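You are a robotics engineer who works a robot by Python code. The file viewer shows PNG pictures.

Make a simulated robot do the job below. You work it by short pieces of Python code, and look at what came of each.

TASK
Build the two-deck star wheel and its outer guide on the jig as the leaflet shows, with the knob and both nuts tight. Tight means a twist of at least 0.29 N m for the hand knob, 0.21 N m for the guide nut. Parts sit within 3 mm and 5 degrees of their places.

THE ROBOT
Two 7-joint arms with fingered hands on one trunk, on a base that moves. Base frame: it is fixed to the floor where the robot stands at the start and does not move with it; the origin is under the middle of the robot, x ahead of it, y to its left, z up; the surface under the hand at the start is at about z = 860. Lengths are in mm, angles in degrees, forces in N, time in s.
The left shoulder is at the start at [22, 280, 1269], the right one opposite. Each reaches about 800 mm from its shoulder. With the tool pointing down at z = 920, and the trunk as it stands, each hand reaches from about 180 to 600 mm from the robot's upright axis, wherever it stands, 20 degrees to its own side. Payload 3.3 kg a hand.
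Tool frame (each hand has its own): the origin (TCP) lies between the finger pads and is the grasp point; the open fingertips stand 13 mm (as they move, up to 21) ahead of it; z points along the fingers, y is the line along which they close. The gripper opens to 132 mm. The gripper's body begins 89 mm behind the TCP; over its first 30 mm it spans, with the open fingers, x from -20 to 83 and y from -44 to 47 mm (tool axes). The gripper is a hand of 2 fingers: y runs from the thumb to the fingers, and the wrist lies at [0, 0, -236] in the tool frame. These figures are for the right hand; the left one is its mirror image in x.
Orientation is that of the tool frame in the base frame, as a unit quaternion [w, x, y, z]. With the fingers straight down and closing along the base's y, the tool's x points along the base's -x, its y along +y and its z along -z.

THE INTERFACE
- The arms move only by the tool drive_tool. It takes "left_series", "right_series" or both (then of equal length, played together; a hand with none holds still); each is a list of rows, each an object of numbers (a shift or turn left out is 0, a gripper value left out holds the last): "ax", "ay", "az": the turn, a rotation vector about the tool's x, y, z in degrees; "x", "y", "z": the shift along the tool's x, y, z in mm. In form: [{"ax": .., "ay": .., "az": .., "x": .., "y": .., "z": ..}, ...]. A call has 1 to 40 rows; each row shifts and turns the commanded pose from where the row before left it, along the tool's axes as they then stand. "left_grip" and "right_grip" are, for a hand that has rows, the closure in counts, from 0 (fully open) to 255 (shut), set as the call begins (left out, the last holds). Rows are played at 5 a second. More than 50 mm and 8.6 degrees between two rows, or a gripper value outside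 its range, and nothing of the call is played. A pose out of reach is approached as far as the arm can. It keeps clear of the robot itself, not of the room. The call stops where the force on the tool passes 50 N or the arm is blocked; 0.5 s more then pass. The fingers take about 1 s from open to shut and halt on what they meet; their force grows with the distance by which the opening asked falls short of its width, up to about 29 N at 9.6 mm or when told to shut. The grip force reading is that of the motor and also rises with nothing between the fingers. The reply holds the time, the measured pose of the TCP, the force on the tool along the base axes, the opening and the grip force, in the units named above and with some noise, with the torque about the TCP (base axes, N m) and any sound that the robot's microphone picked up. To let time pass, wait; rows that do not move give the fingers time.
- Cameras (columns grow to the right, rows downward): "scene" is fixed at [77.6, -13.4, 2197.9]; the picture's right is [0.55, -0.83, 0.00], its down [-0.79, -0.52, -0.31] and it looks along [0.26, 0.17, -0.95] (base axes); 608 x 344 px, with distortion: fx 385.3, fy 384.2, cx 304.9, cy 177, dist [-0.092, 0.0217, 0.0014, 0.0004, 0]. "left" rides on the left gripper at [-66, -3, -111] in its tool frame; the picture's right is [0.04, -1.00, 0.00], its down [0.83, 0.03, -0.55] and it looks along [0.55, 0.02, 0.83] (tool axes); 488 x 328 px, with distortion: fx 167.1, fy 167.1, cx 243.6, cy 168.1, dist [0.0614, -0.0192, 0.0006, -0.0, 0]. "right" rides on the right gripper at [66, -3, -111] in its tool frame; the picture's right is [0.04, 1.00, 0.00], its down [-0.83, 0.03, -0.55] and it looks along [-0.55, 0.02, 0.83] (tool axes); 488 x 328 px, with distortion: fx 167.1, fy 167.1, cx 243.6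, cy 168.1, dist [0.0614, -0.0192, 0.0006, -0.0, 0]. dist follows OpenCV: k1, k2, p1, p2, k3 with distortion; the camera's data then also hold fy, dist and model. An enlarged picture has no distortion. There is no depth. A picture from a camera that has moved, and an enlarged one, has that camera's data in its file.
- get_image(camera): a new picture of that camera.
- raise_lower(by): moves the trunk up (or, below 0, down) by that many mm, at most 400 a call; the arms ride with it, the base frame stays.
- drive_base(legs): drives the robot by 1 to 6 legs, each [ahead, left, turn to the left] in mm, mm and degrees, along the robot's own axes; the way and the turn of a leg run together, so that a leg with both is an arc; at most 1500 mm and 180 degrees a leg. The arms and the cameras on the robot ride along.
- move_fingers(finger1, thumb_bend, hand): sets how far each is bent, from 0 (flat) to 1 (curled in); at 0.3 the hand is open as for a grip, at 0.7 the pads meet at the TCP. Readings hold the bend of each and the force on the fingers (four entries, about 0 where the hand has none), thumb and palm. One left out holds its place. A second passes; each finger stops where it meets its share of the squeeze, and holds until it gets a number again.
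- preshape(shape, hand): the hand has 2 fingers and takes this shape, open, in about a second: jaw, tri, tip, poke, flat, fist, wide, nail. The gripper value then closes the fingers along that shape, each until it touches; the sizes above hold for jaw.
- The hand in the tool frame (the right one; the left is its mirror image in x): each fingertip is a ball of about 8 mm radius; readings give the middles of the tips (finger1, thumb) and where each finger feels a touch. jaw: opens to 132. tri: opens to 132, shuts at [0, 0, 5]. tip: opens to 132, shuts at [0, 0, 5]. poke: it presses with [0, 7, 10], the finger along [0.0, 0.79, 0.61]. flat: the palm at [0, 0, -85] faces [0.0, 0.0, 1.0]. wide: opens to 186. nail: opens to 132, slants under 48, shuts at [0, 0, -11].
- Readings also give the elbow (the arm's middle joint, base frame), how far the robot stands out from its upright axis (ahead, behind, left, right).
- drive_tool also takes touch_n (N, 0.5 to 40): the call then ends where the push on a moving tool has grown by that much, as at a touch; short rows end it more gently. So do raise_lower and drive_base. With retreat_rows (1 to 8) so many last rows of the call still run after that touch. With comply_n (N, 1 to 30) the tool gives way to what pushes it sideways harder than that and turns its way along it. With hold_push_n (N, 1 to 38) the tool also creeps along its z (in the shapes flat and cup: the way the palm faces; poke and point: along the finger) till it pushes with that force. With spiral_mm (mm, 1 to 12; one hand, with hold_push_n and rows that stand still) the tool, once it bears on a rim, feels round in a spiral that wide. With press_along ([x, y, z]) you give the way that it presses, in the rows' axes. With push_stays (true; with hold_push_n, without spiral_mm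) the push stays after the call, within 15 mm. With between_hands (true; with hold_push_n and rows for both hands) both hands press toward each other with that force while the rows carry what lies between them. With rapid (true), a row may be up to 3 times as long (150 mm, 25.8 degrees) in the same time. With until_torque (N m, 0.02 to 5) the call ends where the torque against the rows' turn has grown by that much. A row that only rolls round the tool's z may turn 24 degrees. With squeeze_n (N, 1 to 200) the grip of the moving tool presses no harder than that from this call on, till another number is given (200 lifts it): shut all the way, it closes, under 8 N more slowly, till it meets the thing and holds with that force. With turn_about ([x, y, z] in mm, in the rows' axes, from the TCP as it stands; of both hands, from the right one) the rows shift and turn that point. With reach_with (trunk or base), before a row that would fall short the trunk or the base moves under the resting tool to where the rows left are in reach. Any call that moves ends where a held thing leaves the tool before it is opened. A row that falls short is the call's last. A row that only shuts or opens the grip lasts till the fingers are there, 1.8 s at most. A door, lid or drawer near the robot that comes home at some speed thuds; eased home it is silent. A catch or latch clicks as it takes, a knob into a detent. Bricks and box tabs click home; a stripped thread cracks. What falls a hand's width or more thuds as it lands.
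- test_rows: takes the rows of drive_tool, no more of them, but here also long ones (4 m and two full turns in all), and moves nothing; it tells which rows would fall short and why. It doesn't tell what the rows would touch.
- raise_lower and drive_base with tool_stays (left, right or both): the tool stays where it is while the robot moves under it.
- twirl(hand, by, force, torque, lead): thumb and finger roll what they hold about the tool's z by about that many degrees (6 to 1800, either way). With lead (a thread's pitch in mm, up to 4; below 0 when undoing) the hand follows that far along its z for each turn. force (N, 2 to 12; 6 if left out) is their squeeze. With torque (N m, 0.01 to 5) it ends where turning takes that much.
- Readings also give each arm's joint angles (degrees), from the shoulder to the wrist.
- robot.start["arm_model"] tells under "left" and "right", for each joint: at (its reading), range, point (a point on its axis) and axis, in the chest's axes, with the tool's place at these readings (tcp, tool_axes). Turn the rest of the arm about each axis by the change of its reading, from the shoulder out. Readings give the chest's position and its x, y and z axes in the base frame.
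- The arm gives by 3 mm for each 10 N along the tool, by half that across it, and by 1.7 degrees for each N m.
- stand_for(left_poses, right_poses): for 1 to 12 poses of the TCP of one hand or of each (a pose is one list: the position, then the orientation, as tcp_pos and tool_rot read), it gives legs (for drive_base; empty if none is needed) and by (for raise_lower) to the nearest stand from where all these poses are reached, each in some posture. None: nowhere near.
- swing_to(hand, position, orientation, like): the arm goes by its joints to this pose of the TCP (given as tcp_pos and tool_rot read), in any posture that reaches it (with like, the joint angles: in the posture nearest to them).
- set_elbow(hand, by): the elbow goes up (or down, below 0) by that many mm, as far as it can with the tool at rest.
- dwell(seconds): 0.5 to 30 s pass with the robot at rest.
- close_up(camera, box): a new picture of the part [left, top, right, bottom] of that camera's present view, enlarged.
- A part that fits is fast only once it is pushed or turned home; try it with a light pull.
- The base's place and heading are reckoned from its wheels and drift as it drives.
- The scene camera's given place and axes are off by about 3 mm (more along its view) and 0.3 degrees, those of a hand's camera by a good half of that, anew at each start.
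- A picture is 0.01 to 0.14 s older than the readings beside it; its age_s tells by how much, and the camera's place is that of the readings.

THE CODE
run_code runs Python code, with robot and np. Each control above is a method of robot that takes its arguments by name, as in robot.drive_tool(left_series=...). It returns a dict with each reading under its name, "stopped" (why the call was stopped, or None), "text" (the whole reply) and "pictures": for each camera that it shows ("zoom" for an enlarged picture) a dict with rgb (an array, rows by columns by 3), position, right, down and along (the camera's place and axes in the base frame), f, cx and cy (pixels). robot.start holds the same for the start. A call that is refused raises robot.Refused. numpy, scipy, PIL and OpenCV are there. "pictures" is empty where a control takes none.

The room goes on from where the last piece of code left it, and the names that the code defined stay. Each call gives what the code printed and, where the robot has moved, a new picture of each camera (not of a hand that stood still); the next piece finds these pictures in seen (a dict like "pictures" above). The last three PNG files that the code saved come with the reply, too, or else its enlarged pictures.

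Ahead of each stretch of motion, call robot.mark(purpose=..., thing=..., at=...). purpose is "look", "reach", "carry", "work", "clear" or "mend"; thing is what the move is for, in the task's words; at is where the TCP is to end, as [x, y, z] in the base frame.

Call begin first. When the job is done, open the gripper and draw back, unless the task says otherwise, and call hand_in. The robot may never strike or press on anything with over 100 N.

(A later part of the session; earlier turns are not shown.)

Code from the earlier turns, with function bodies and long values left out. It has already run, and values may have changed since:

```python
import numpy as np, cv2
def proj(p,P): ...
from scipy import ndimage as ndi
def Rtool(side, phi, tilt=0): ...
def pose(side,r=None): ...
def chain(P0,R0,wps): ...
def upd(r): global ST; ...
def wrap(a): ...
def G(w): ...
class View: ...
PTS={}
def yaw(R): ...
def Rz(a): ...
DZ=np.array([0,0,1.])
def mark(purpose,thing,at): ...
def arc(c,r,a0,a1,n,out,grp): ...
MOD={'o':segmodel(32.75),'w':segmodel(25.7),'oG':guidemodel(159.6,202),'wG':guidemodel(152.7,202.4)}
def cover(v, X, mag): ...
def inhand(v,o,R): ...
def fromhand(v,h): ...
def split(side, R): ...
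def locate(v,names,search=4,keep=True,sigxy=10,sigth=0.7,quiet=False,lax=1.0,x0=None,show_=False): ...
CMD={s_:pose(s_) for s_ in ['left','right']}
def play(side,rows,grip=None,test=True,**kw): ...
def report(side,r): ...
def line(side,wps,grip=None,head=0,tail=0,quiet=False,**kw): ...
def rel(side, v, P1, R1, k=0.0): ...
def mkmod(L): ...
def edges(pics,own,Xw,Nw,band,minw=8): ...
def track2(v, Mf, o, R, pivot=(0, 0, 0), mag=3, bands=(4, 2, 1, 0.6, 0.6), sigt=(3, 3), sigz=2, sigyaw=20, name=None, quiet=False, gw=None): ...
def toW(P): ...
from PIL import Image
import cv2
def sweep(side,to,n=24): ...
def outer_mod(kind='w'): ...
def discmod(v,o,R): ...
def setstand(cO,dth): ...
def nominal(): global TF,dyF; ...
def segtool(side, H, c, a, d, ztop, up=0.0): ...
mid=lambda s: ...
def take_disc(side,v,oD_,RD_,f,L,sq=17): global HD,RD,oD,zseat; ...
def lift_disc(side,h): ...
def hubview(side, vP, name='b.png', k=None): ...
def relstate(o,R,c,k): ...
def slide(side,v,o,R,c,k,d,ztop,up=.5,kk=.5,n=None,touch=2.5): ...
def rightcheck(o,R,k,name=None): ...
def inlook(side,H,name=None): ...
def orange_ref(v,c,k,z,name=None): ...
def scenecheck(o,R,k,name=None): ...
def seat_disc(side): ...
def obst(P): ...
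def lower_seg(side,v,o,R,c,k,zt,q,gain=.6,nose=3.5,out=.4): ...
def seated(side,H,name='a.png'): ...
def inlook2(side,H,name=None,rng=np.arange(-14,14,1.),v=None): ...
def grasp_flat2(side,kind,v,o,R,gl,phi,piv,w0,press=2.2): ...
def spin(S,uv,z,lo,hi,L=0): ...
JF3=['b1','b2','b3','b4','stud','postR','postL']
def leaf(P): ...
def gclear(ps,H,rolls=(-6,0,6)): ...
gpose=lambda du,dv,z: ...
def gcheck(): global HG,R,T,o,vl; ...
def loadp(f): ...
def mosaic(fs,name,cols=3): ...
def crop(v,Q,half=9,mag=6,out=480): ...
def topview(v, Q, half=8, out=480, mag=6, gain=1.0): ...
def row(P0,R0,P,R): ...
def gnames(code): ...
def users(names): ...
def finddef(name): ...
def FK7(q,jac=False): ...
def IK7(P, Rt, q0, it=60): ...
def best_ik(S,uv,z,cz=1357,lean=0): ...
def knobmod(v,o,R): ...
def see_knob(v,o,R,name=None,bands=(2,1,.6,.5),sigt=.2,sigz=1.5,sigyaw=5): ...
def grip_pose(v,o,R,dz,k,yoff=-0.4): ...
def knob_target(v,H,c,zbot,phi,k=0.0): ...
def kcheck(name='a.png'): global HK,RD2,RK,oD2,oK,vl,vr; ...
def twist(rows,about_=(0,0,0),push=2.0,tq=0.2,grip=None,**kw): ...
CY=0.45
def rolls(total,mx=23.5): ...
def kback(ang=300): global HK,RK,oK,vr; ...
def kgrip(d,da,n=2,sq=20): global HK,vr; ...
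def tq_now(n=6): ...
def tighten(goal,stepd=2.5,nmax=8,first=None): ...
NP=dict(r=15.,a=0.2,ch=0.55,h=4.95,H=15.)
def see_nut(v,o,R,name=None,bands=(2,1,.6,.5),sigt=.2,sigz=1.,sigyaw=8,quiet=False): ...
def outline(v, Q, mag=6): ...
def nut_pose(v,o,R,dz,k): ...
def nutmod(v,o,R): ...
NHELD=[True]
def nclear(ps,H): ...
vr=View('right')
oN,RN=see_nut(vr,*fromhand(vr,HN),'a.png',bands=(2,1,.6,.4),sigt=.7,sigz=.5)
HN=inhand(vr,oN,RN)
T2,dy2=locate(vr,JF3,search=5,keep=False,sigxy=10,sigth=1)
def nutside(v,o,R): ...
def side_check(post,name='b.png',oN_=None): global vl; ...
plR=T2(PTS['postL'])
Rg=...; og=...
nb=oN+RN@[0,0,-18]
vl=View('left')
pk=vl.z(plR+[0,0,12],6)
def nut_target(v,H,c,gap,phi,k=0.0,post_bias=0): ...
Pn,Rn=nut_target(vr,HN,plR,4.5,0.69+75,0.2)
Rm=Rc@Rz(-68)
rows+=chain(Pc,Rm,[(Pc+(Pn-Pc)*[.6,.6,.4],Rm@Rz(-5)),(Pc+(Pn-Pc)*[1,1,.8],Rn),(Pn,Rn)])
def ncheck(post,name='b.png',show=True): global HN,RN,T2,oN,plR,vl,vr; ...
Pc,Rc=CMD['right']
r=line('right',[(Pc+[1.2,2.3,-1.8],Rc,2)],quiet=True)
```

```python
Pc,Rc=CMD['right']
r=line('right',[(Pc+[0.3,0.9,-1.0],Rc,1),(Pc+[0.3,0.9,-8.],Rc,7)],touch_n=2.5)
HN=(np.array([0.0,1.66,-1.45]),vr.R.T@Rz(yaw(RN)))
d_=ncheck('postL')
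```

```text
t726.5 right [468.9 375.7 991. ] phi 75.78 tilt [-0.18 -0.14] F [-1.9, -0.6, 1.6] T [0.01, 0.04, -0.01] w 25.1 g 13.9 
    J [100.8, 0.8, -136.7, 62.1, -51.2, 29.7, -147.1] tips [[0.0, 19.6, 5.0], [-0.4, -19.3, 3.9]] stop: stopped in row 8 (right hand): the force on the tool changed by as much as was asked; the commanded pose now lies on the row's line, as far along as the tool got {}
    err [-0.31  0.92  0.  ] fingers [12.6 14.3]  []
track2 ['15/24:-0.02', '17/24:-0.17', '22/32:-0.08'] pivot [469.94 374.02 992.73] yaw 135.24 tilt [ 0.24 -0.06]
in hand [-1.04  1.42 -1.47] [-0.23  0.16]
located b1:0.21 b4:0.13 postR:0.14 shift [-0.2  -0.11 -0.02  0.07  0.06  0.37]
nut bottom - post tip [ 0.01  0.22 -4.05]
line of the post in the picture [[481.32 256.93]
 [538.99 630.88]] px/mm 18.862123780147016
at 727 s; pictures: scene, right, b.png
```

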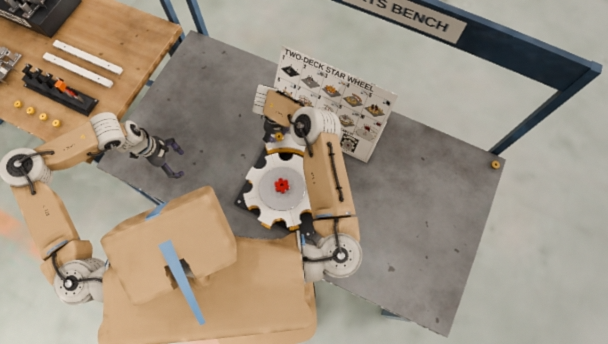

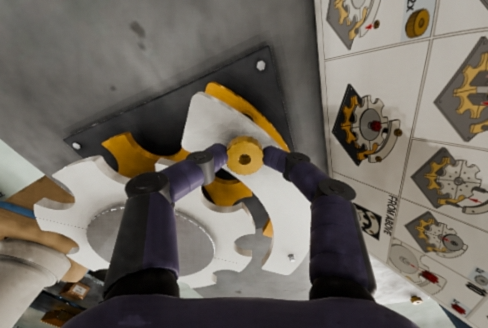

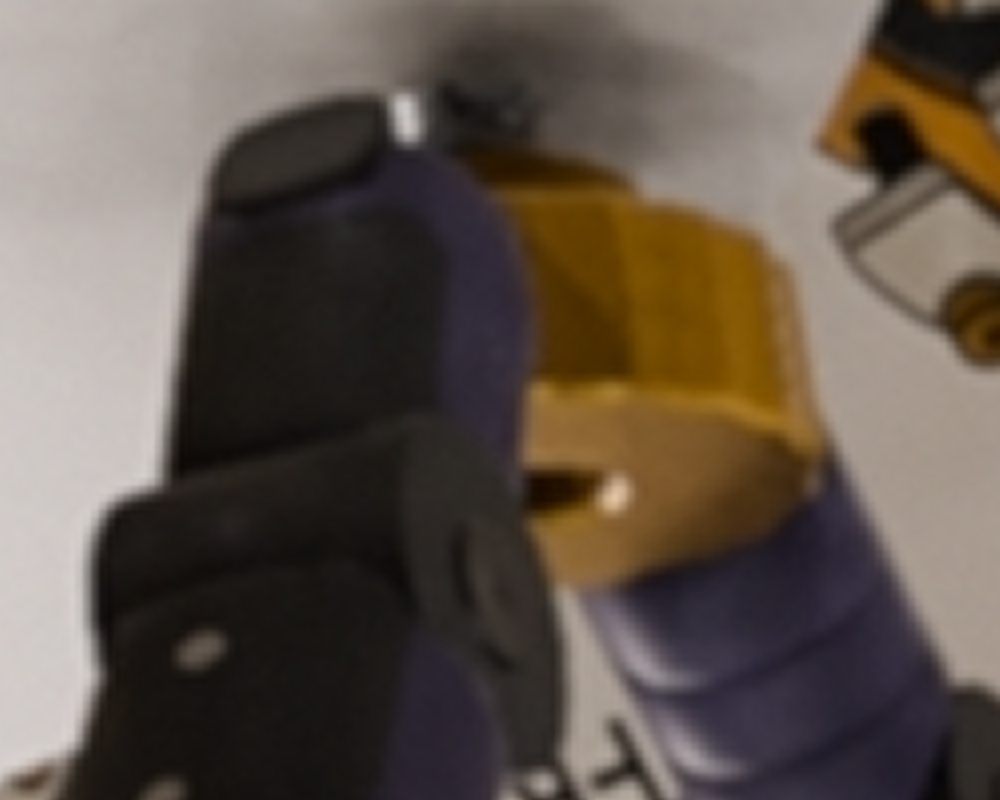

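```python
oN,RN=see_nut(vr,oN,RN,'a.png',bands=(1.5,1,.6,.4),sigt=2,sigz=1); HN=inhand(vr,oN,RN); print('in hand',HN[0],np.degrees(np.arcsin(HN[1][:2,2])))
pk=vl.z(plR+[0,0,12],6); Image.fromarray(pk['rgb'][64:264,94:394]).resize((900,600),Image.LANCZOS).rotate(180).save('b.png')
```

```text
track2 ['25/25:+0.02', '24/24:-0.09', '24/32:-0.09'] pivot [469.85 373.95 992.82] yaw 134.31 tilt [ 1.04 -0.45]
in hand [-1.13  1.34 -1.55] [-0.41  1.03]
at 727 s; pictures: a.png, b.png
```

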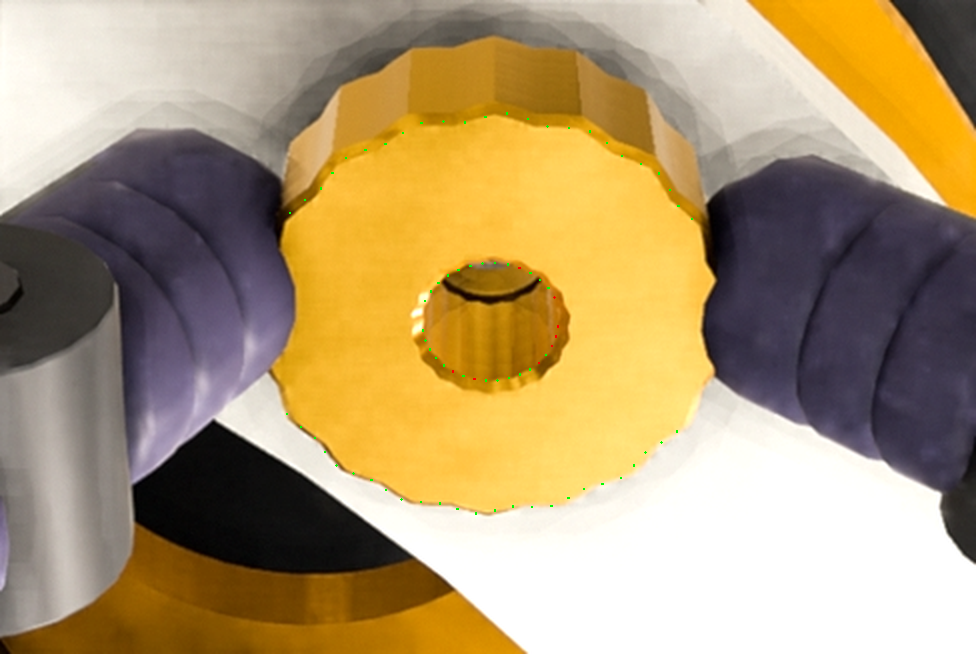

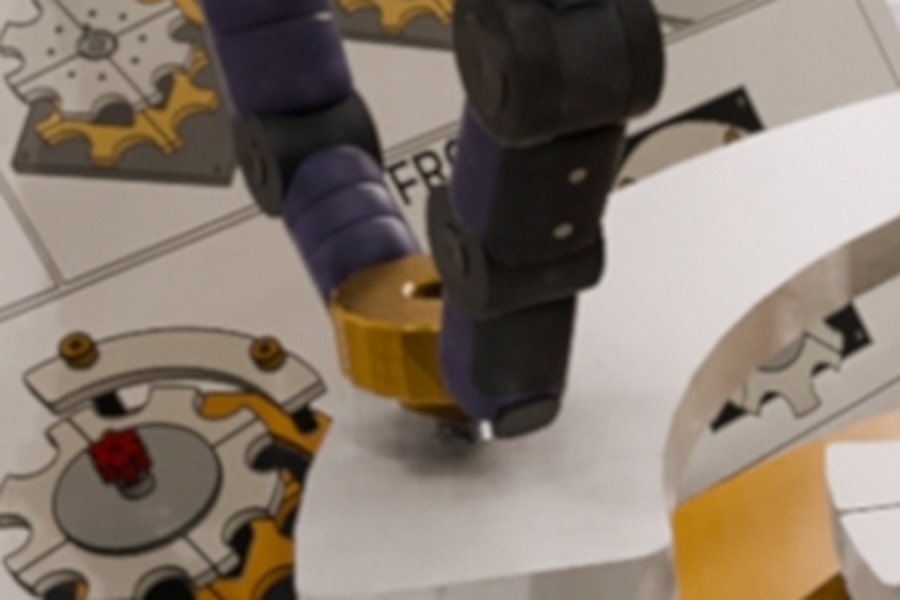

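```python
print(robot.test_rows(right_series=rolls(300))['text'][:200])
mark('work','guide nut',pose('right')[0]-1*DZ)
r=twist([dict(az=a) for a in [5,10]+[14]*7+[7]],about_=(-0.8,0.9,0),tq=0.12)
RN=Rz(-120)@RN
d_=ncheck('postL')
```

```text
every row is in reach
right fingertips at the last pose, as now bent (base frame): [[484.0, 390.0, 986.0], [457.0, 362.0, 987.0]]
t729.0 right [472.6 373.3 989.8] phi -44.31 tilt [-0.39 -0.34] F [-3.7, -1.4, 1.9] T [-0.01, 0.04, 0.01] w 25.3 g 13.6 
    J [89.6, 3.8, -108.1, 47.6, -76.1, 11.9, -49.2] tips [[0.3, 20.6, 5.3], [-0.4, -19.3, 3.9]] stop: None {}
    err [0. 0. 0.] fingers [15.3 11.2]  []
track2 ['19/24:+0.00', '15/23:-0.15', '28/31:-0.09'] pivot [469.24 373.05 991.92] yaw 15.97 tilt [-0.54 -0.15]
in hand [-1.17  2.13 -1.55] [-0.36  0.94]
located b4:0.00 shift [-1.05 -0.63 -0.   -0.    0.    0.  ]
nut bottom - post tip [ 0.39 -0.17 -4.88]
line of the post in the picture [[481.17 257.17]
 [539.21 630.51]] px/mm 18.83639792800553
at 729 s; pictures: scene, right, b.png
```

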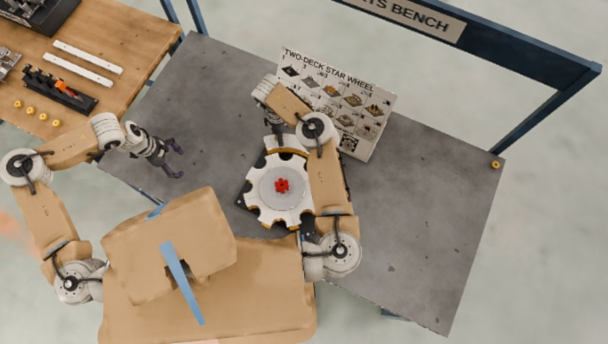

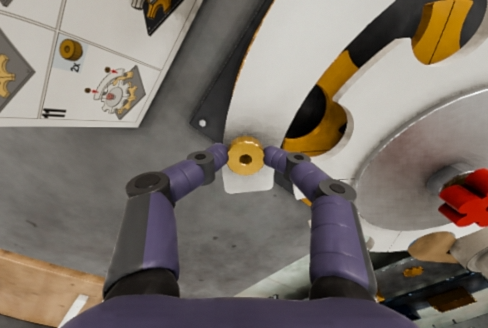

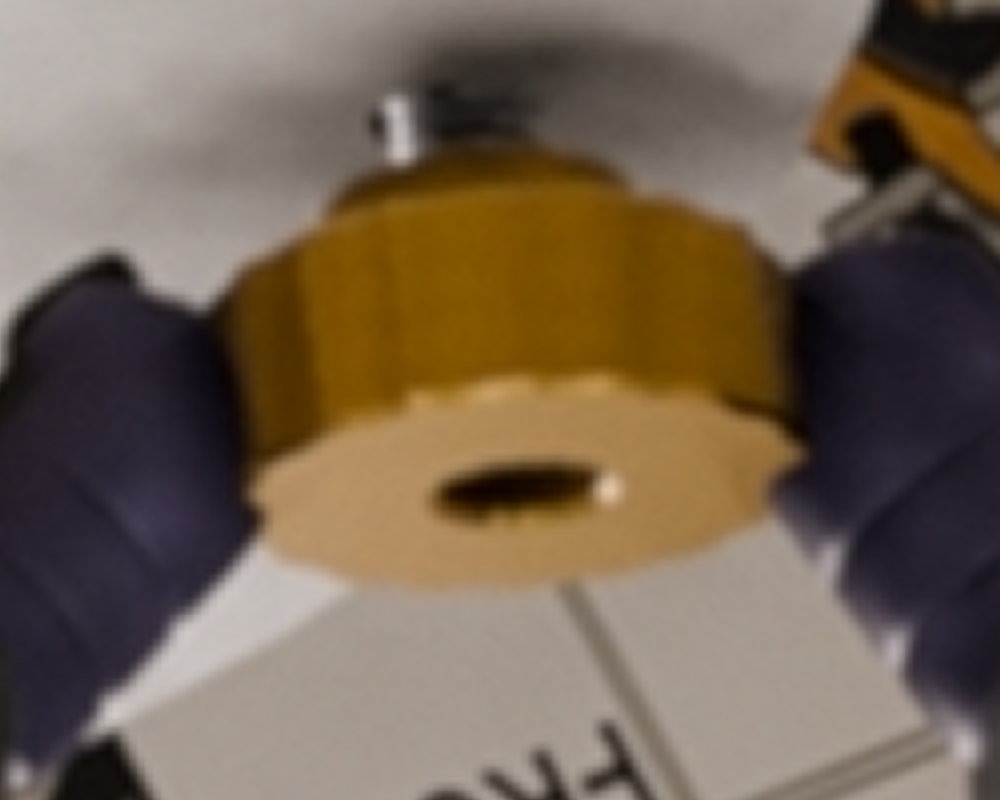

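```python
ref_=np.array(Image.open('b.png').convert('L')).astype(np.float32)
def side_move(ref,cur_):
    out=[]
    for (x0,y0,x1,y1) in((830,20,985,330),(420,450,650,540)):
        t=ref[y0:y1,x0:x1]; res=cv2.matchTemplate(cur_,t,cv2.TM_CCOEFF_NORMED); _,mx,_,loc=cv2.minMaxLoc(res); out.append((loc[0]-x0,loc[1]-y0,round(mx,2)))
    print('leaflet, nut hole shift (px)',out,'nut sank %.2f mm'%((out[0][1]-out[1][1])/18.7)); return (out[0][1]-out[1][1])/18.7
s0=CMD['right'][1].T@np.array([-.45,-.2,0])
r=twist([dict(x=float(s0[0]),y=float(s0[1]),az=6.)]+[dict(az=a) for a in [16]+[21]*7+[11]],about_=(-0.9,1.2,0),tq=0.12)
RN=Rz(-180)@RN
d_=ncheck('postL'); side_move(ref_,np.array(Image.open('b.png').convert('L')).astype(np.float32))
```

```text
t731.4 right [469.  374.3 989.9] phi 135.84 tilt [-0.3  -0.13] F [-3.3, 0.4, 0.4] T [-0.01, 0.01, -0.01] w 25.4 g 14.1 
    J [83.5, 4.2, -89.2, 41.6, -85.2, -4.3, 122.5] tips [[-0.2, 20.3, 3.4], [-0.4, -19.3, 3.9]] stop: None {}
    err [0. 0. 0.] fingers [12.5 13.9]  []
track2 ['17/24:-0.00', '21/24:-0.10', '26/31:-0.06'] pivot [469.52 374.45 991.79] yaw -157.52 tilt [1.12 0.34]
in hand [-0.46  1.17 -1.62] [-0.38  0.7 ]
located b4:0.00 shift [-0.27  0.66 -0.    0.    0.    0.  ]
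nut bottom - post tip [-0.63 -0.2  -5.01]
line of the post in the picture [[481.51 257.27]
 [538.69 630.34]] px/mm 18.81831548504127
leaflet, nut hole shift (px) [(15, 5, 0.85), (18, -2, 1.0)] nut sank 0.37 mm
at 731 s; pictures: scene, right, b.png
```

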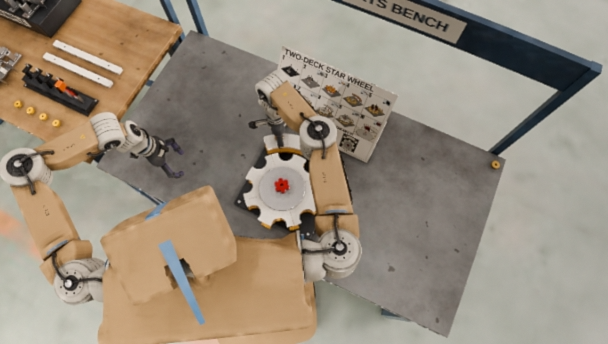

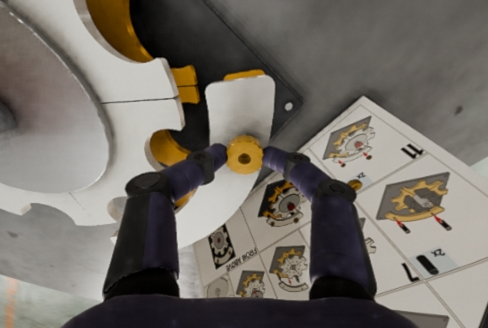

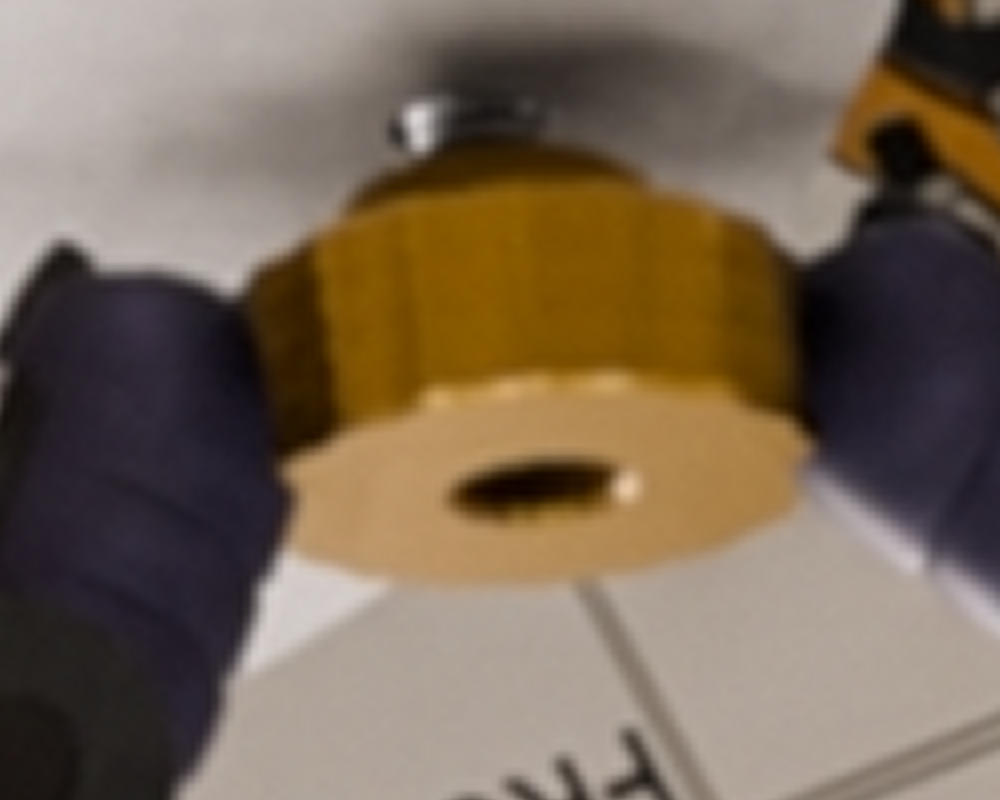

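```python
ZT=-0.6
def nfit(v,o,R,name=None,bands=(2.5,1.2,.6,.4),sigz=1.0):
    best=None
    for a0 in(0,7,-7):
        o_,R_=see_nut(v,o,Rz(yaw(R)+a0),None,bands=bands,sigt=.2,sigz=sigz,quiet=True); X,N,Gp=nutmod(v,o_,R_); k=Gp<2; pics,own=cover(v,o_+X@R_.T,5); E,W=edges(pics,own,o_+X@R_.T,N@R_.T,.4)
        e=np.abs(((E-(o_+X@R_.T))*(N@R_.T)).sum(1)); sc=np.nansum(np.exp(-(e[k]/.12)**2))
        if best is None or sc>best[0]: best=(sc,o_,R_)
    return best[1],best[2]
def nback(ang=320):
    global vr,oN,RN
    d=HN[0]; rows=[dict(x=float(d[0])*.7,y=float(d[1]-CY)*.7,z=float(min(0,d[2]-ZT)))]+[dict(x=0.)]+rolls(-ang)
    r=upd(robot.drive_tool(right_series=rows,right_grip=G(43))); CMD['right']=pose('right'); report('right',r)
    NHELD[0]=True; vr=View('right'); oN,RN=nfit(vr,oN,RN); d=vr.R.T@(oN-vr.P); da=-((yaw(RN)+10-(split('right',vr.R)[0]+90)+10)%20-10)
    print('nut in tool',d,'turn to flute',da); return d,da
def ngrip(d,da,sq=18,n=2):
    global vr,HN,oN,RN
    r=upd(robot.drive_tool(right_series=[dict(x=float(d[0]*.7),y=float((d[1]-CY)*.7),z=float(d[2]-ZT)*.7,az=float(np.clip(da,-8,8)))]+[dict(x=0.)]*n,right_grip=255,squeeze_n=sq)); CMD['right']=pose('right')
    vr=View('right'); oN,RN=see_nut(vr,oN,RN,None,bands=(2,1,.6,.4),sigt=.2,sigz=1,quiet=True); HN=inhand(vr,oN,RN); print('gripped',HN[0],r['right_gripper_width'],r['right_grip_force'],r['right_force'])
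def gray(n): return np.array(Image.open(n).convert('L')).astype(np.float32)
ref_=gray('b.png'); mark('work','guide nut',pose('right')[0]-2*DZ)
d_,da_=nback(320); assert np.abs(d_[:2]).max()<4
ngrip(d_,da_)
e_=HN[0][:2]-[0,CY]; r=twist(rolls(320),about_=(e_[0],e_[1],0),tq=0.12); RN=Rz(-320)@RN
d_=ncheck('postL'); side_move(ref_,gray('b.png'))
```

```text
t735.2 right [469.2 374.2 989.2] phi 96.16 tilt [-0.07 -0.25] F [-0.6, -1.3, -0.1] T [0.01, 0.03, -0.01] w 42.9 g 0.0 
    J [101.8, 0.7, -138.5, 63.8, -49.0, 30.1, -165.5] tips [[0.4, 29.1, 4.8], [-0.2, -30.2, 4.4]] stop: None {}
    err [0. 0. 0.] fingers [0.1 0. ]  []
nut in tool [ 0.37  1.67 -1.35] turn to flute -6.380183602907778
gripped [-0.06  1.11 -1.31] 25.3 18.1 [-0.9, -0.2, 0.6]
t740.2 right [470.  374.6 987.7] phi 142.66 tilt [-0.26 -0.4 ] F [-2.2, -3.3, 2.2] T [-0.05, 0.02, 0.05] w 26.0 g 18.1 
    J [83.3, 3.2, -88.8, 39.1, -85.3, -4.8, 114.2] tips [[0.1, 19.6, 4.2], [-0.3, -20.1, 4.7]] stop: None {}
    err [0. 0. 0.] fingers [15.7 19.5]  []
track2 ['21/24:-0.01', '20/24:-0.07', '26/31:-0.04'] pivot [470.51 374.24 989.54] yaw -115.96 tilt [-0.06 -0.09]
in hand [-0.41  0.17 -1.32] [ 0.02 -0.55]
located b4:0.00 shift [ 0.19  0.55  0.    0.   -0.    0.  ]
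nut bottom - post tip [ 0.27 -0.17 -7.27]
line of the post in the picture [[481.27 257.08]
 [539.06 630.66]] px/mm 18.84513245202272
leaflet, nut hole shift (px) [(-27, -11, 0.82), (-20, -26, 1.0)] nut sank 0.80 mm
at 740 s; pictures: scene, right, b.png
```

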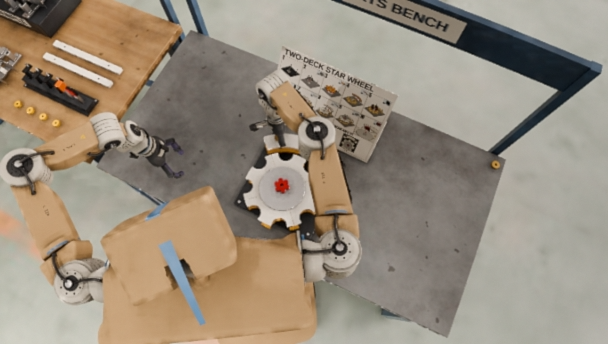

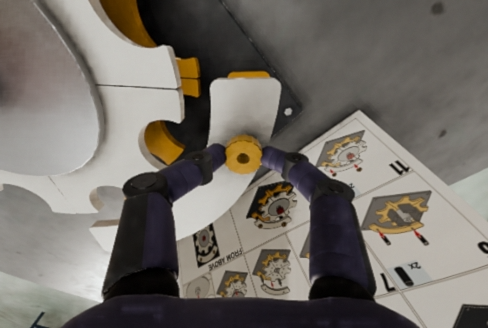

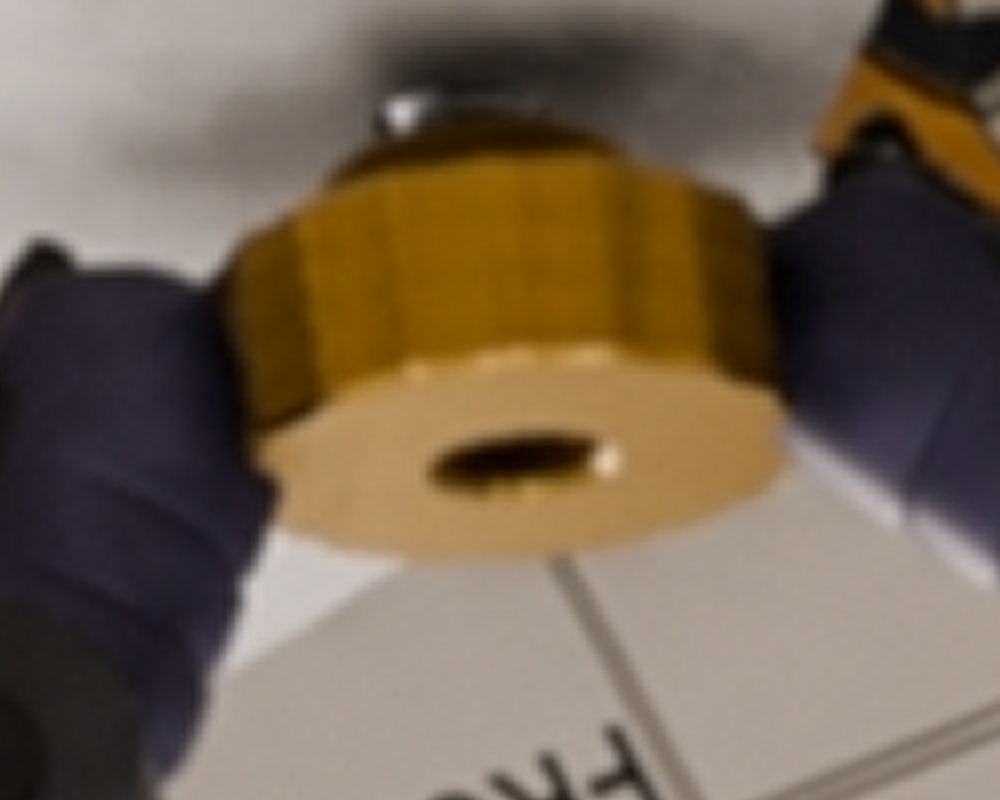

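```python
for i,rows_ in enumerate([rolls(320),[dict(az=a) for a in [10]+[20]*5+[13]*16+[6]]]):
    ref_=gray('b.png'); d_,da_=nback(305 if i==0 else 320); assert np.abs(d_[:2]).max()<4
    ngrip(d_,0.0,sq=22)
    e_=HN[0][:2]-[0,CY]; f0_=split('right',pose('right')[1])[0]; r=twist(rows_,about_=(e_[0],e_[1],0),tq=0.11); RN=Rz(split('right',pose('right')[1])[0]-f0_)@RN
    d_=ncheck('postL'); side_move(ref_,gray('b.png'))
    if r['stopped']: break
```

```text
t744.4 right [469.1 373.6 989.2] phi 87.73 tilt [-0.08 -0.08] F [-0.7, 0.0, 0.9] T [0.01, -0.01, 0.01] w 41.7 g 0.0 
    J [99.7, 1.3, -134.5, 61.2, -53.4, 28.3, -160.8] tips [[0.0, 29.6, 6.0], [-0.3, -29.8, 5.1]] stop: None {}
    err [0. 0. 0.] fingers [0. 0.]  []
nut in tool [-1.53  0.92 -0.54] turn to flute 9.883550132302048
gripped [-0.12  0.4  -1.87] 25.3 21.8 [-0.9, 0.0, 0.7]
t748.9 right [470.7 374.1 985.5] phi 126.92 tilt [-0.15 -0.05] F [-2.4, 0.5, 0.7] T [0.04, 0.0, 0.04] w 26.1 g 22.0 
    J [82.5, 3.7, -87.5, 39.7, -85.3, -6.5, 129.8] tips [[0.1, 18.6, 3.6], [-0.3, -19.9, 4.7]] stop: None {}
    err [0. 0. 0.] fingers [20.2 22.8]  []
track2 ['19/24:-0.01', '21/24:-0.09', '29/32:-0.03'] pivot [470.42 373.54 987.02] yaw -60.26 tilt [ 0.22 -0.14]
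in hand [-0.6   0.35 -1.88] [-0.19 -0.07]
located b4:0.00 shift [-0.37  0.49 -0.    0.    0.    0.  ]
nut bottom - post tip [ 0.65 -0.79 -9.77]
line of the post in the picture [[481.24 257.14]
 [539.12 630.57]] px/mm 18.84181710989227
leaflet, nut hole shift (px) [(0, -2, 0.96), (-1, -22, 1.0)] nut sank 1.07 mm
t752.9 right [470.5 374.3 987.4] phi 87.41 tilt [-0.17 -0.16] F [-0.7, 0.7, -0.7] T [0.01, -0.01, -0.02] w 45.0 g 0.0 
    J [100.1, 1.2, -135.4, 61.4, -52.6, 29.0, -160.1] tips [[0.1, 30.2, 5.0], [-0.1, -30.1, 4.4]] stop: None {}
    err [0. 0. 0.] fingers [0.1 0. ]  []
nut in tool [-1.58 -0.12 -0.07] turn to flute 4.243143876604165
gripped [-0.76  0.42  0.59] 28.8 10.9 [-0.3, -0.8, 0.1]
t758.8 right [470.3 374.2 986.1] phi 123.38 tilt [-0.21 -0.15] F [0.7, -0.2, 1.4] T [0.01, 0.01, 0.01] w 25.6 g 22.0 
    J [82.9, 4.1, -88.2, 41.0, -85.2, -5.7, 134.3] tips [[0.3, 18.6, 5.4], [0.6, -20.0, 3.9]] stop: None {}
    err [0. 0. 0.] fingers [20.8 20.2]  []
track2 ['20/25:+0.00', '14/25:-0.19', '27/32:-0.07'] pivot [470.77 372.68 985.2 ] yaw -24.08 tilt [ 0.23 -0.1 ]
in hand [-1.59  0.72  0.6 ] [-0.17 -0.08]
located b4:0.01 postR:0.01 shift [-0.31  0.54 -0.   -0.    0.    0.18]
nut bottom - post tip [  0.94  -1.73 -11.6 ]
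line of the post in the picture [[481.26 257.08]
 [539.08 630.66]] px/mm 18.85046147777654
leaflet, nut hole shift (px) [(1, 1, 0.99), (-7, -20, 0.98)] nut sank 1.12 mm
at 759 s; pictures: scene, right, b.png
```

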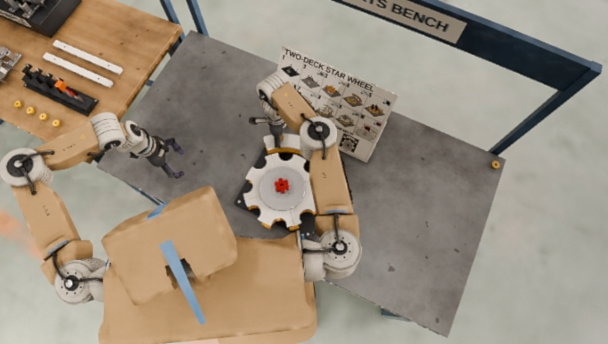

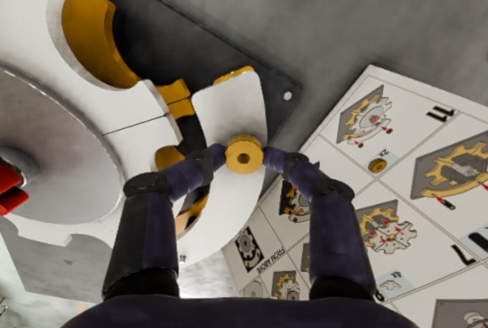

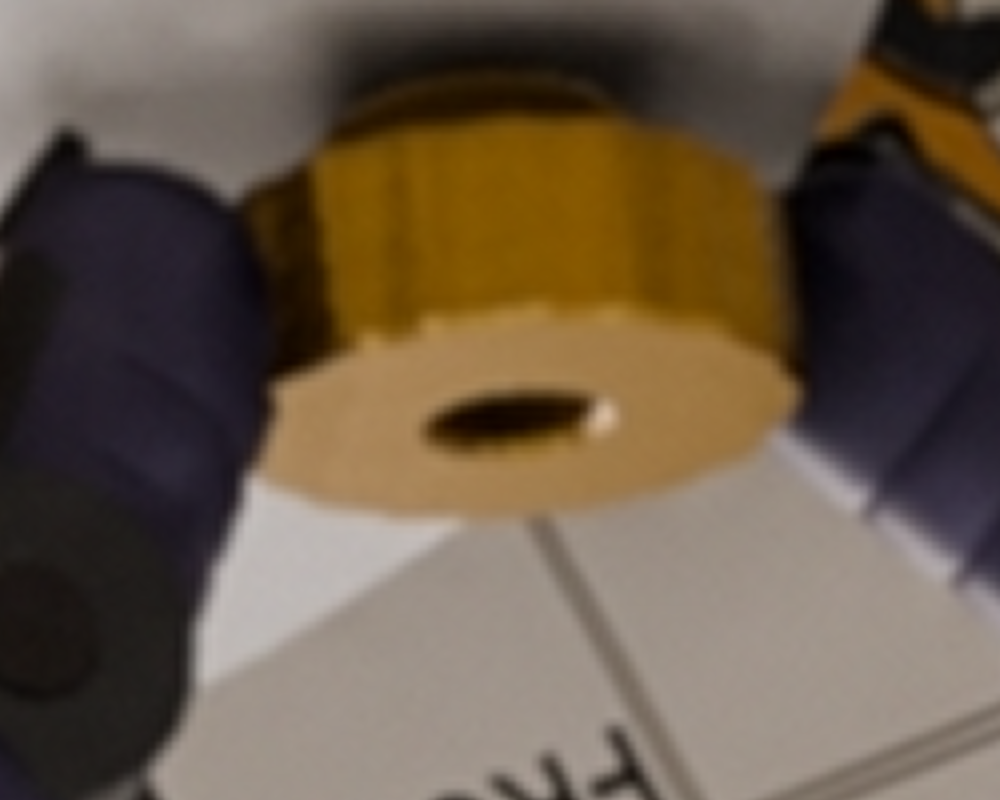

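```python
NP['H']=16.
def nfix(v,ztop):
    o_,R_=nfit(v,np.r_[oN[:2],ztop],RN,sigz=.05); return o_,R_
r=upd(robot.drive_tool(right_series=[dict(x=0.),dict(x=-.2,z=-1.8)]+rolls(-200),right_grip=G(43))); CMD['right']=pose('right'); report('right',r)
vr=View('right'); oN,RN=nfix(vr,987.5); d_=vr.R.T@(oN-vr.P); print('nut in tool',d_)
assert np.abs(d_[:2]).max()<3
ZT=d_[2]; ngrip(d_,0.,sq=26,n=3); oN,RN=nfix(vr,987.5); HN=inhand(vr,oN,RN); e_=HN[0][:2]-[0,CY]; print(HN[0])
ref_=gray('b.png'); f0_=split('right',pose('right')[1])[0]
r=twist([dict(az=a) for a in [4]+[8]*24+[4]],about_=(e_[0],e_[1],0),push=0,tq=0.11); print('turned',wrap(f0_-split('right',pose('right')[1])[0])%360); RN=Rz(split('right',pose('right')[1])[0]-f0_)@RN
d_=ncheck('postL'); side_move(ref_,gray('b.png'))
```

```text
t762.3 right [468.8 372.  985.3] phi -36.73 tilt [-0.29 -0.15] F [0.1, 0.0, 0.2] T [0.02, 0.0, 0.01] w 43.3 g 0.1 
    J [97.1, 3.3, -127.5, 59.7, -60.1, 24.0, -41.5] tips [[0.1, 28.8, 5.3], [0.0, -29.9, 4.7]] stop: None {}
    err [0. 0. 0.] fingers [0. 0.]  []
nut in tool [ 0.17 -1.71 -2.4 ]
gripped [-0.21 -0.02 -1.94] 25.3 26.0 [0.2, -0.1, -0.3]
[-0.25 -0.01 -1.78]
t769.3 right [471.1 374.1 985.7] phi 123.13 tilt [-0.36  0.06] F [-1.6, -3.5, -0.4] T [-0.02, 0.0, 0.05] w 25.1 g 26.5 
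    J [90.8, 3.9, -111.8, 50.0, -73.3, 14.5, 146.1] tips [[-0.8, 17.6, 4.3], [0.3, -21.6, 4.0]] stop: None {}
    err [0. 0. 0.] fingers [22.8 26.4]  []
turned 199.9144430388316
track2 ['21/24:+0.02', '15/24:+0.01', '26/32:+0.01'] pivot [470.34 373.47 987.53] yaw 127.55 tilt [ 0.74 -0.03]
in hand [ 0.12 -0.89 -1.81] [-0.19  0.35]
located b4:0.01 postR:0.01 shift [ 0.42  0.08 -0.13  0.    0.    0.15]
nut bottom - post tip [-0.38 -0.49 -9.13]
line of the post in the picture [[481.21 257.12]
 [539.16 630.59]] px/mm 18.848383981260735
leaflet, nut hole shift (px) [(4, 1, 0.99), (-1, -10, 0.95)] nut sank 0.59 mm
at 769 s; pictures: scene, b.png
```

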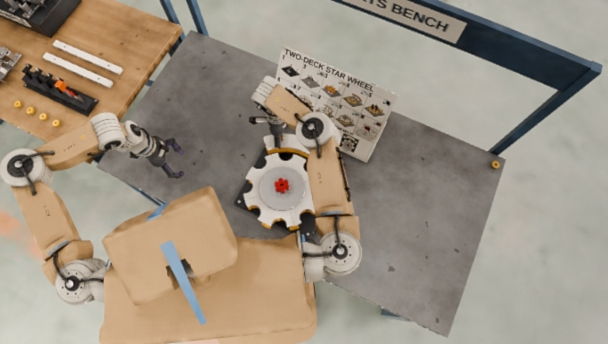

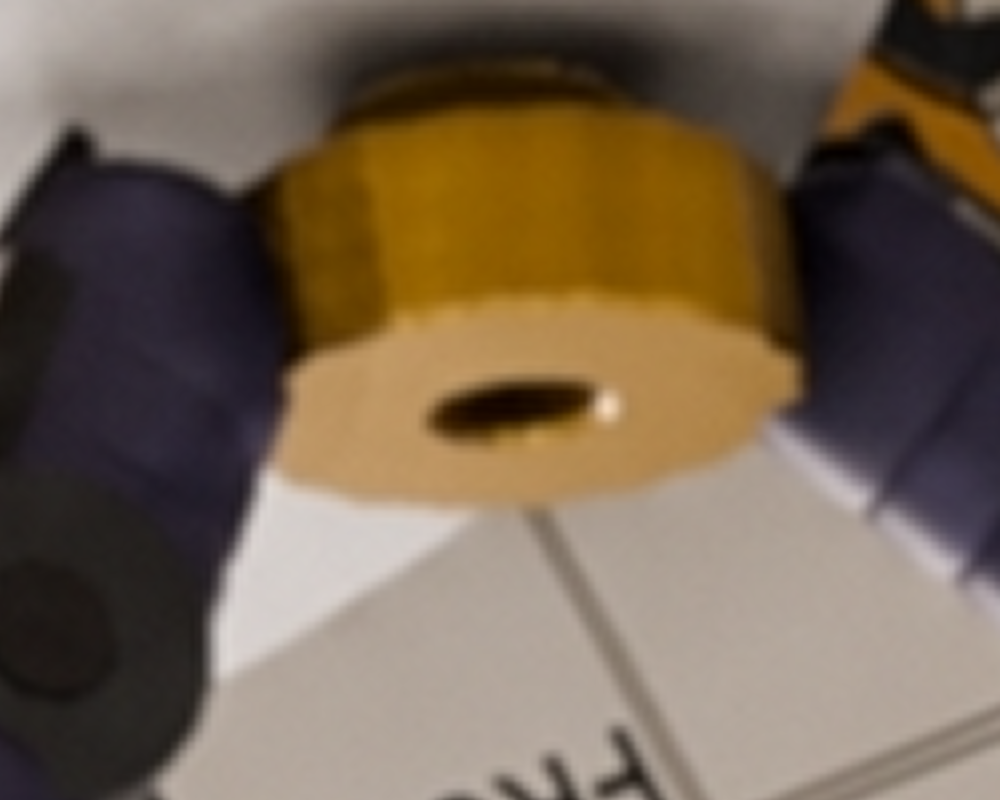

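```python
r=upd(robot.drive_tool(right_series=[dict(x=0.),dict(y=-.9,z=-1.5)]+rolls(-280),right_grip=G(43))); CMD['right']=pose('right'); report('right',r)
vr=View('right'); oN,RN=nfix(vr,986.9); d_=vr.R.T@(oN-vr.P); print('nut in tool',d_)
assert np.abs(d_[:2]).max()<3
ZT=d_[2]; ngrip(d_,0.,sq=26,n=3); oN,RN=nfix(vr,986.9); HN=inhand(vr,oN,RN); e_=HN[0][:2]-[0,CY]; print(HN[0])
ref_=gray('b.png'); f0_=split('right',pose('right')[1])[0]
r=twist([dict(az=a) for a in [4]+[8]*34+[4]],about_=(e_[0],e_[1],0),push=0,tq=0.11); print('turned',wrap(f0_-split('right',pose('right')[1])[0])%360); RN=Rz(split('right',pose('right')[1])[0]-f0_)@RN
d_=ncheck('postL'); side_move(ref_,gray('b.png'))
```

```text
t773.7 right [471.2 375.6 987.7] phi 43.58 tilt [-0.06 -0.15] F [0.6, -0.6, -0.5] T [-0.02, -0.02, 0.01] w 44.6 g 0.1 
    J [97.5, 2.3, -128.5, 58.2, -59.8, 25.5, -121.9] tips [[-0.1, 29.7, 5.0], [-0.2, -29.7, 3.5]] stop: None {}
    err [0. 0. 0.] fingers [0.1 0.1]  []
nut in tool [-2.1   0.43  0.29]
gripped [-0.26  0.87 -0.09] 26.6 25.7 [1.4, 0.6, -0.3]
[-0.38  0.78  0.09]
t777.2 right [468.8 375.5 986.8] phi -4.13 tilt [-0.13 -0.34] F [-0.3, -1.1, 0.5] T [-0.03, 0.05, 0.0] w 26.0 g 26.5 
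    J [93.1, 3.5, -117.0, 53.2, -69.9, 18.2, -82.5] tips [[0.2, 20.2, 3.8], [0.3, -19.1, 4.1]] stop: stopped in row 7 (right hand): the torque grew by the amount asked; the commanded pose is now the measured one {}
    err [0. 0. 0.] fingers [24.2 23.7]  []
turned 47.38352268501288
track2 ['19/24:-0.05', '17/24:-0.23', '28/31:-0.05'] pivot [468.95 373.68 986.9 ] yaw 73.06 tilt [0.02 0.27]
in hand [0.43 1.3  0.07] [-0.12  0.07]
located b1:0.09 b3:0.05 b4:0.05 shift [-0.96  0.08 -0.17  0.   -0.02  0.27]
nut bottom - post tip [-0.17 -0.39 -9.74]
line of the post in the picture [[481.32 257.35]
 [538.99 630.26]] px/mm 18.81540174337731
leaflet, nut hole shift (px) [(1, -12, 0.8), (-2, -13, 0.96)] nut sank 0.05 mm
at 777 s; pictures: scene, right, b.png
```

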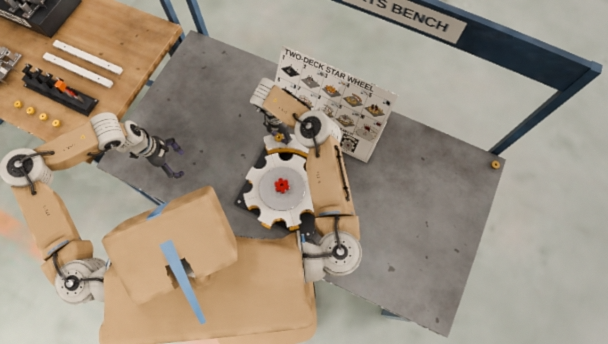

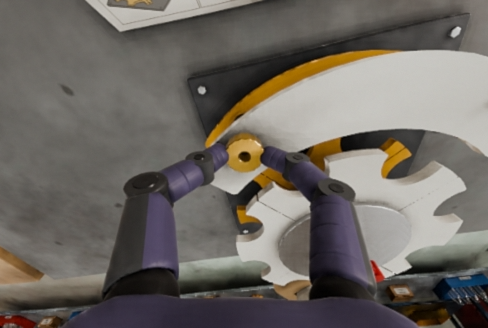

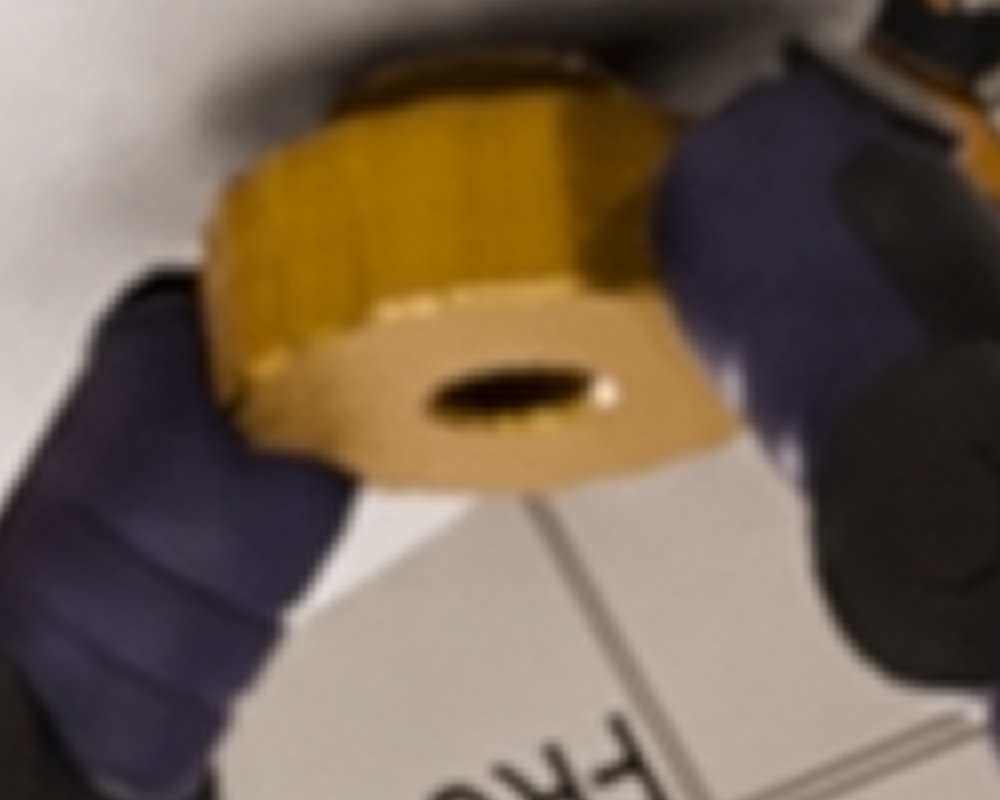

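```python
def knurl_phase(v,o):
    # angle of the knurl's 18-fold pattern on the far silhouette and the near wall, in the base frame
    p=v.z(o,5); t=np.arange(0,360,1.); c=np.degrees(np.arctan2(*(v.p['position']-o)[1::-1])); I=p['rgb'].astype(float).sum(2); n=np.stack([np.cos(np.radians(t)),np.sin(np.radians(t)),0*t],1)
    k=np.abs((t-c+180)%360-180)>130; s=np.arange(13.5,16.2,.02); q=proj(p,o+s[None,:,None]*n[k][:,None]); y=ndi.map_coordinates((p['rgb'][...,0].astype(float)-p['rgb'][...,2]),[q[...,1],q[...,0]],order=1)
    rr=s[(-ndi.gaussian_filter1d(y,4,axis=1,order=1)).argmax(1)]; tt=np.radians(t[k]); A=np.stack([1+0*tt,np.cos(tt),np.sin(tt),np.cos(18*tt),np.sin(18*tt)],1); x=np.linalg.lstsq(A,rr,rcond=None)[0]
    return round(float(np.degrees(np.arctan2(x[4],x[3]))/18),2),round(float(np.hypot(x[3],x[4])),2)
print(knurl_phase(vr,oN),split('right',vr.R)[0])
for v_,tz in tighten(0.33,3.,7,first=5):
    print('   knurl',knurl_phase(v_,fromhand(v_,HN)[0]))
```

```text
(7.17, 0.22) -4.087646645098256
phi -8.88 J7 -78.4 T [0.02, -0.03, 0.15] None F [-0.4, 1.9, -0.1] w 26.0 None []
   knurl (4.27, 0.22)
phi -12.02 J7 -75.7 T [0.05, -0.03, 0.18] None F [0.4, 2.9, -0.8] w 26.0 None []
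   knurl (1.64, 0.22)
phi -14.62 J7 -72.8 T [0.04, -0.01, 0.17] None F [0.2, 2.6, 0.9] w 26.0 None []
   knurl (-0.51, 0.22)
phi -18.03 J7 -70.2 T [0.01, 0.04, 0.17] None F [0.5, 2.2, -0.1] w 26.0 None []
   knurl (-2.98, 0.22)
phi -21.02 J7 -68.1 T [-0.02, 0.0, 0.15] None F [0.0, -0.5, 0.3] w 26.0 None []
   knurl (-4.57, 0.23)
phi -23.73 J7 -66.2 T [-0.02, -0.02, 0.16] None F [-1.7, 0.4, -0.7] w 26.0 None []
   knurl (-6.23, 0.23)
phi -26.72 J7 -63.2 T [-0.03, 0.01, 0.23] None F [-1.1, -0.2, -0.6] w 26.1 None []
   knurl (-8.37, 0.23)
at 782 s; pictures: scene, right, 6349_zoom.png, 6359_zoom.png, 6369_zoom.png
```

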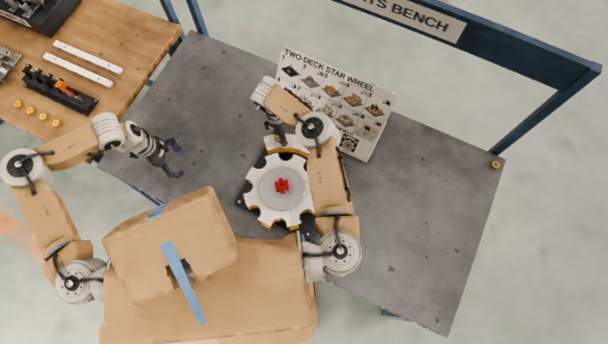

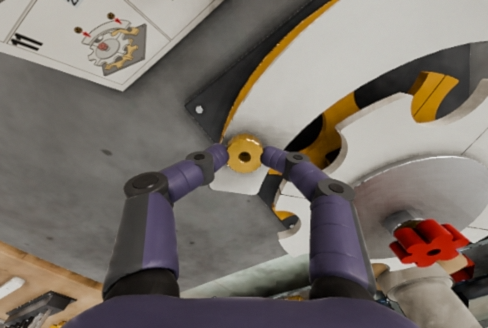

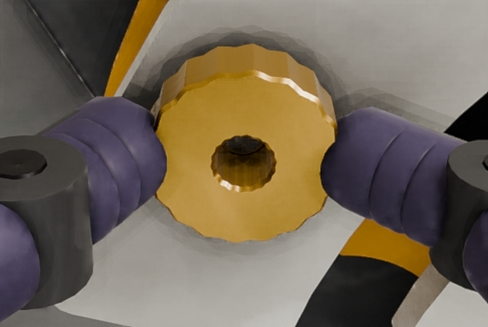

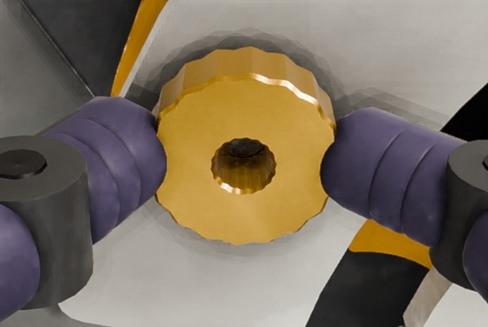

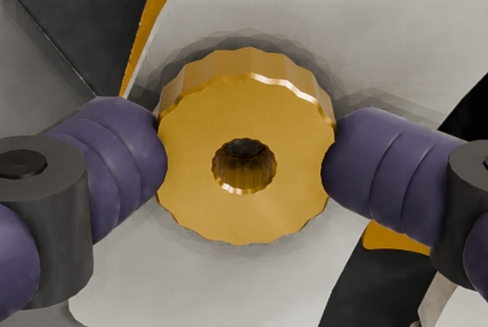

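```python
def kp():
    v_=View('right',n=2); return v_,knurl_phase(v_,fromhand(v_,HN)[0]),round(split('right',v_.R)[0],2)
r=upd(robot.dwell(seconds=0.5)); t0=r['right_torque'][2]; print(r['right_torque'],kp()[1:])
r=twist([dict(az=2.5)]*16,push=0,tq=round(0.33-max(t0,.17),2),grip=255,squeeze_n=200); v_,a_,b_=kp(); print(a_,b_)
Image.fromarray(v_.z(fromhand(v_,HN)[0],5)['rgb']).resize((976,656),Image.LANCZOS).save('a.png')
```

```text
[-0.01, 0.0, 0.19] ((-8.24, 0.23), np.float64(-26.71))
t786.0 right [468.8 375.6 987. ] phi -47.03 tilt [-0.3  -0.12] F [0.2, -0.2, 0.5] T [-0.04, -0.01, 0.27] w 25.9 g 29.3 
    J [91.9, 4.3, -112.3, 52.1, -73.1, 14.9, -42.0] tips [[-0.1, 19.6, 4.4], [0.3, -19.1, 4.1]] stop: stopped in row 9 (right hand): the torque grew by the amount asked; the commanded pose is now the measured one {}
    err [0. 0. 0.] fingers [28.  28.2]  []
(-5.95, 0.2) -47.03
at 786 s; pictures: scene, right, a.png
```

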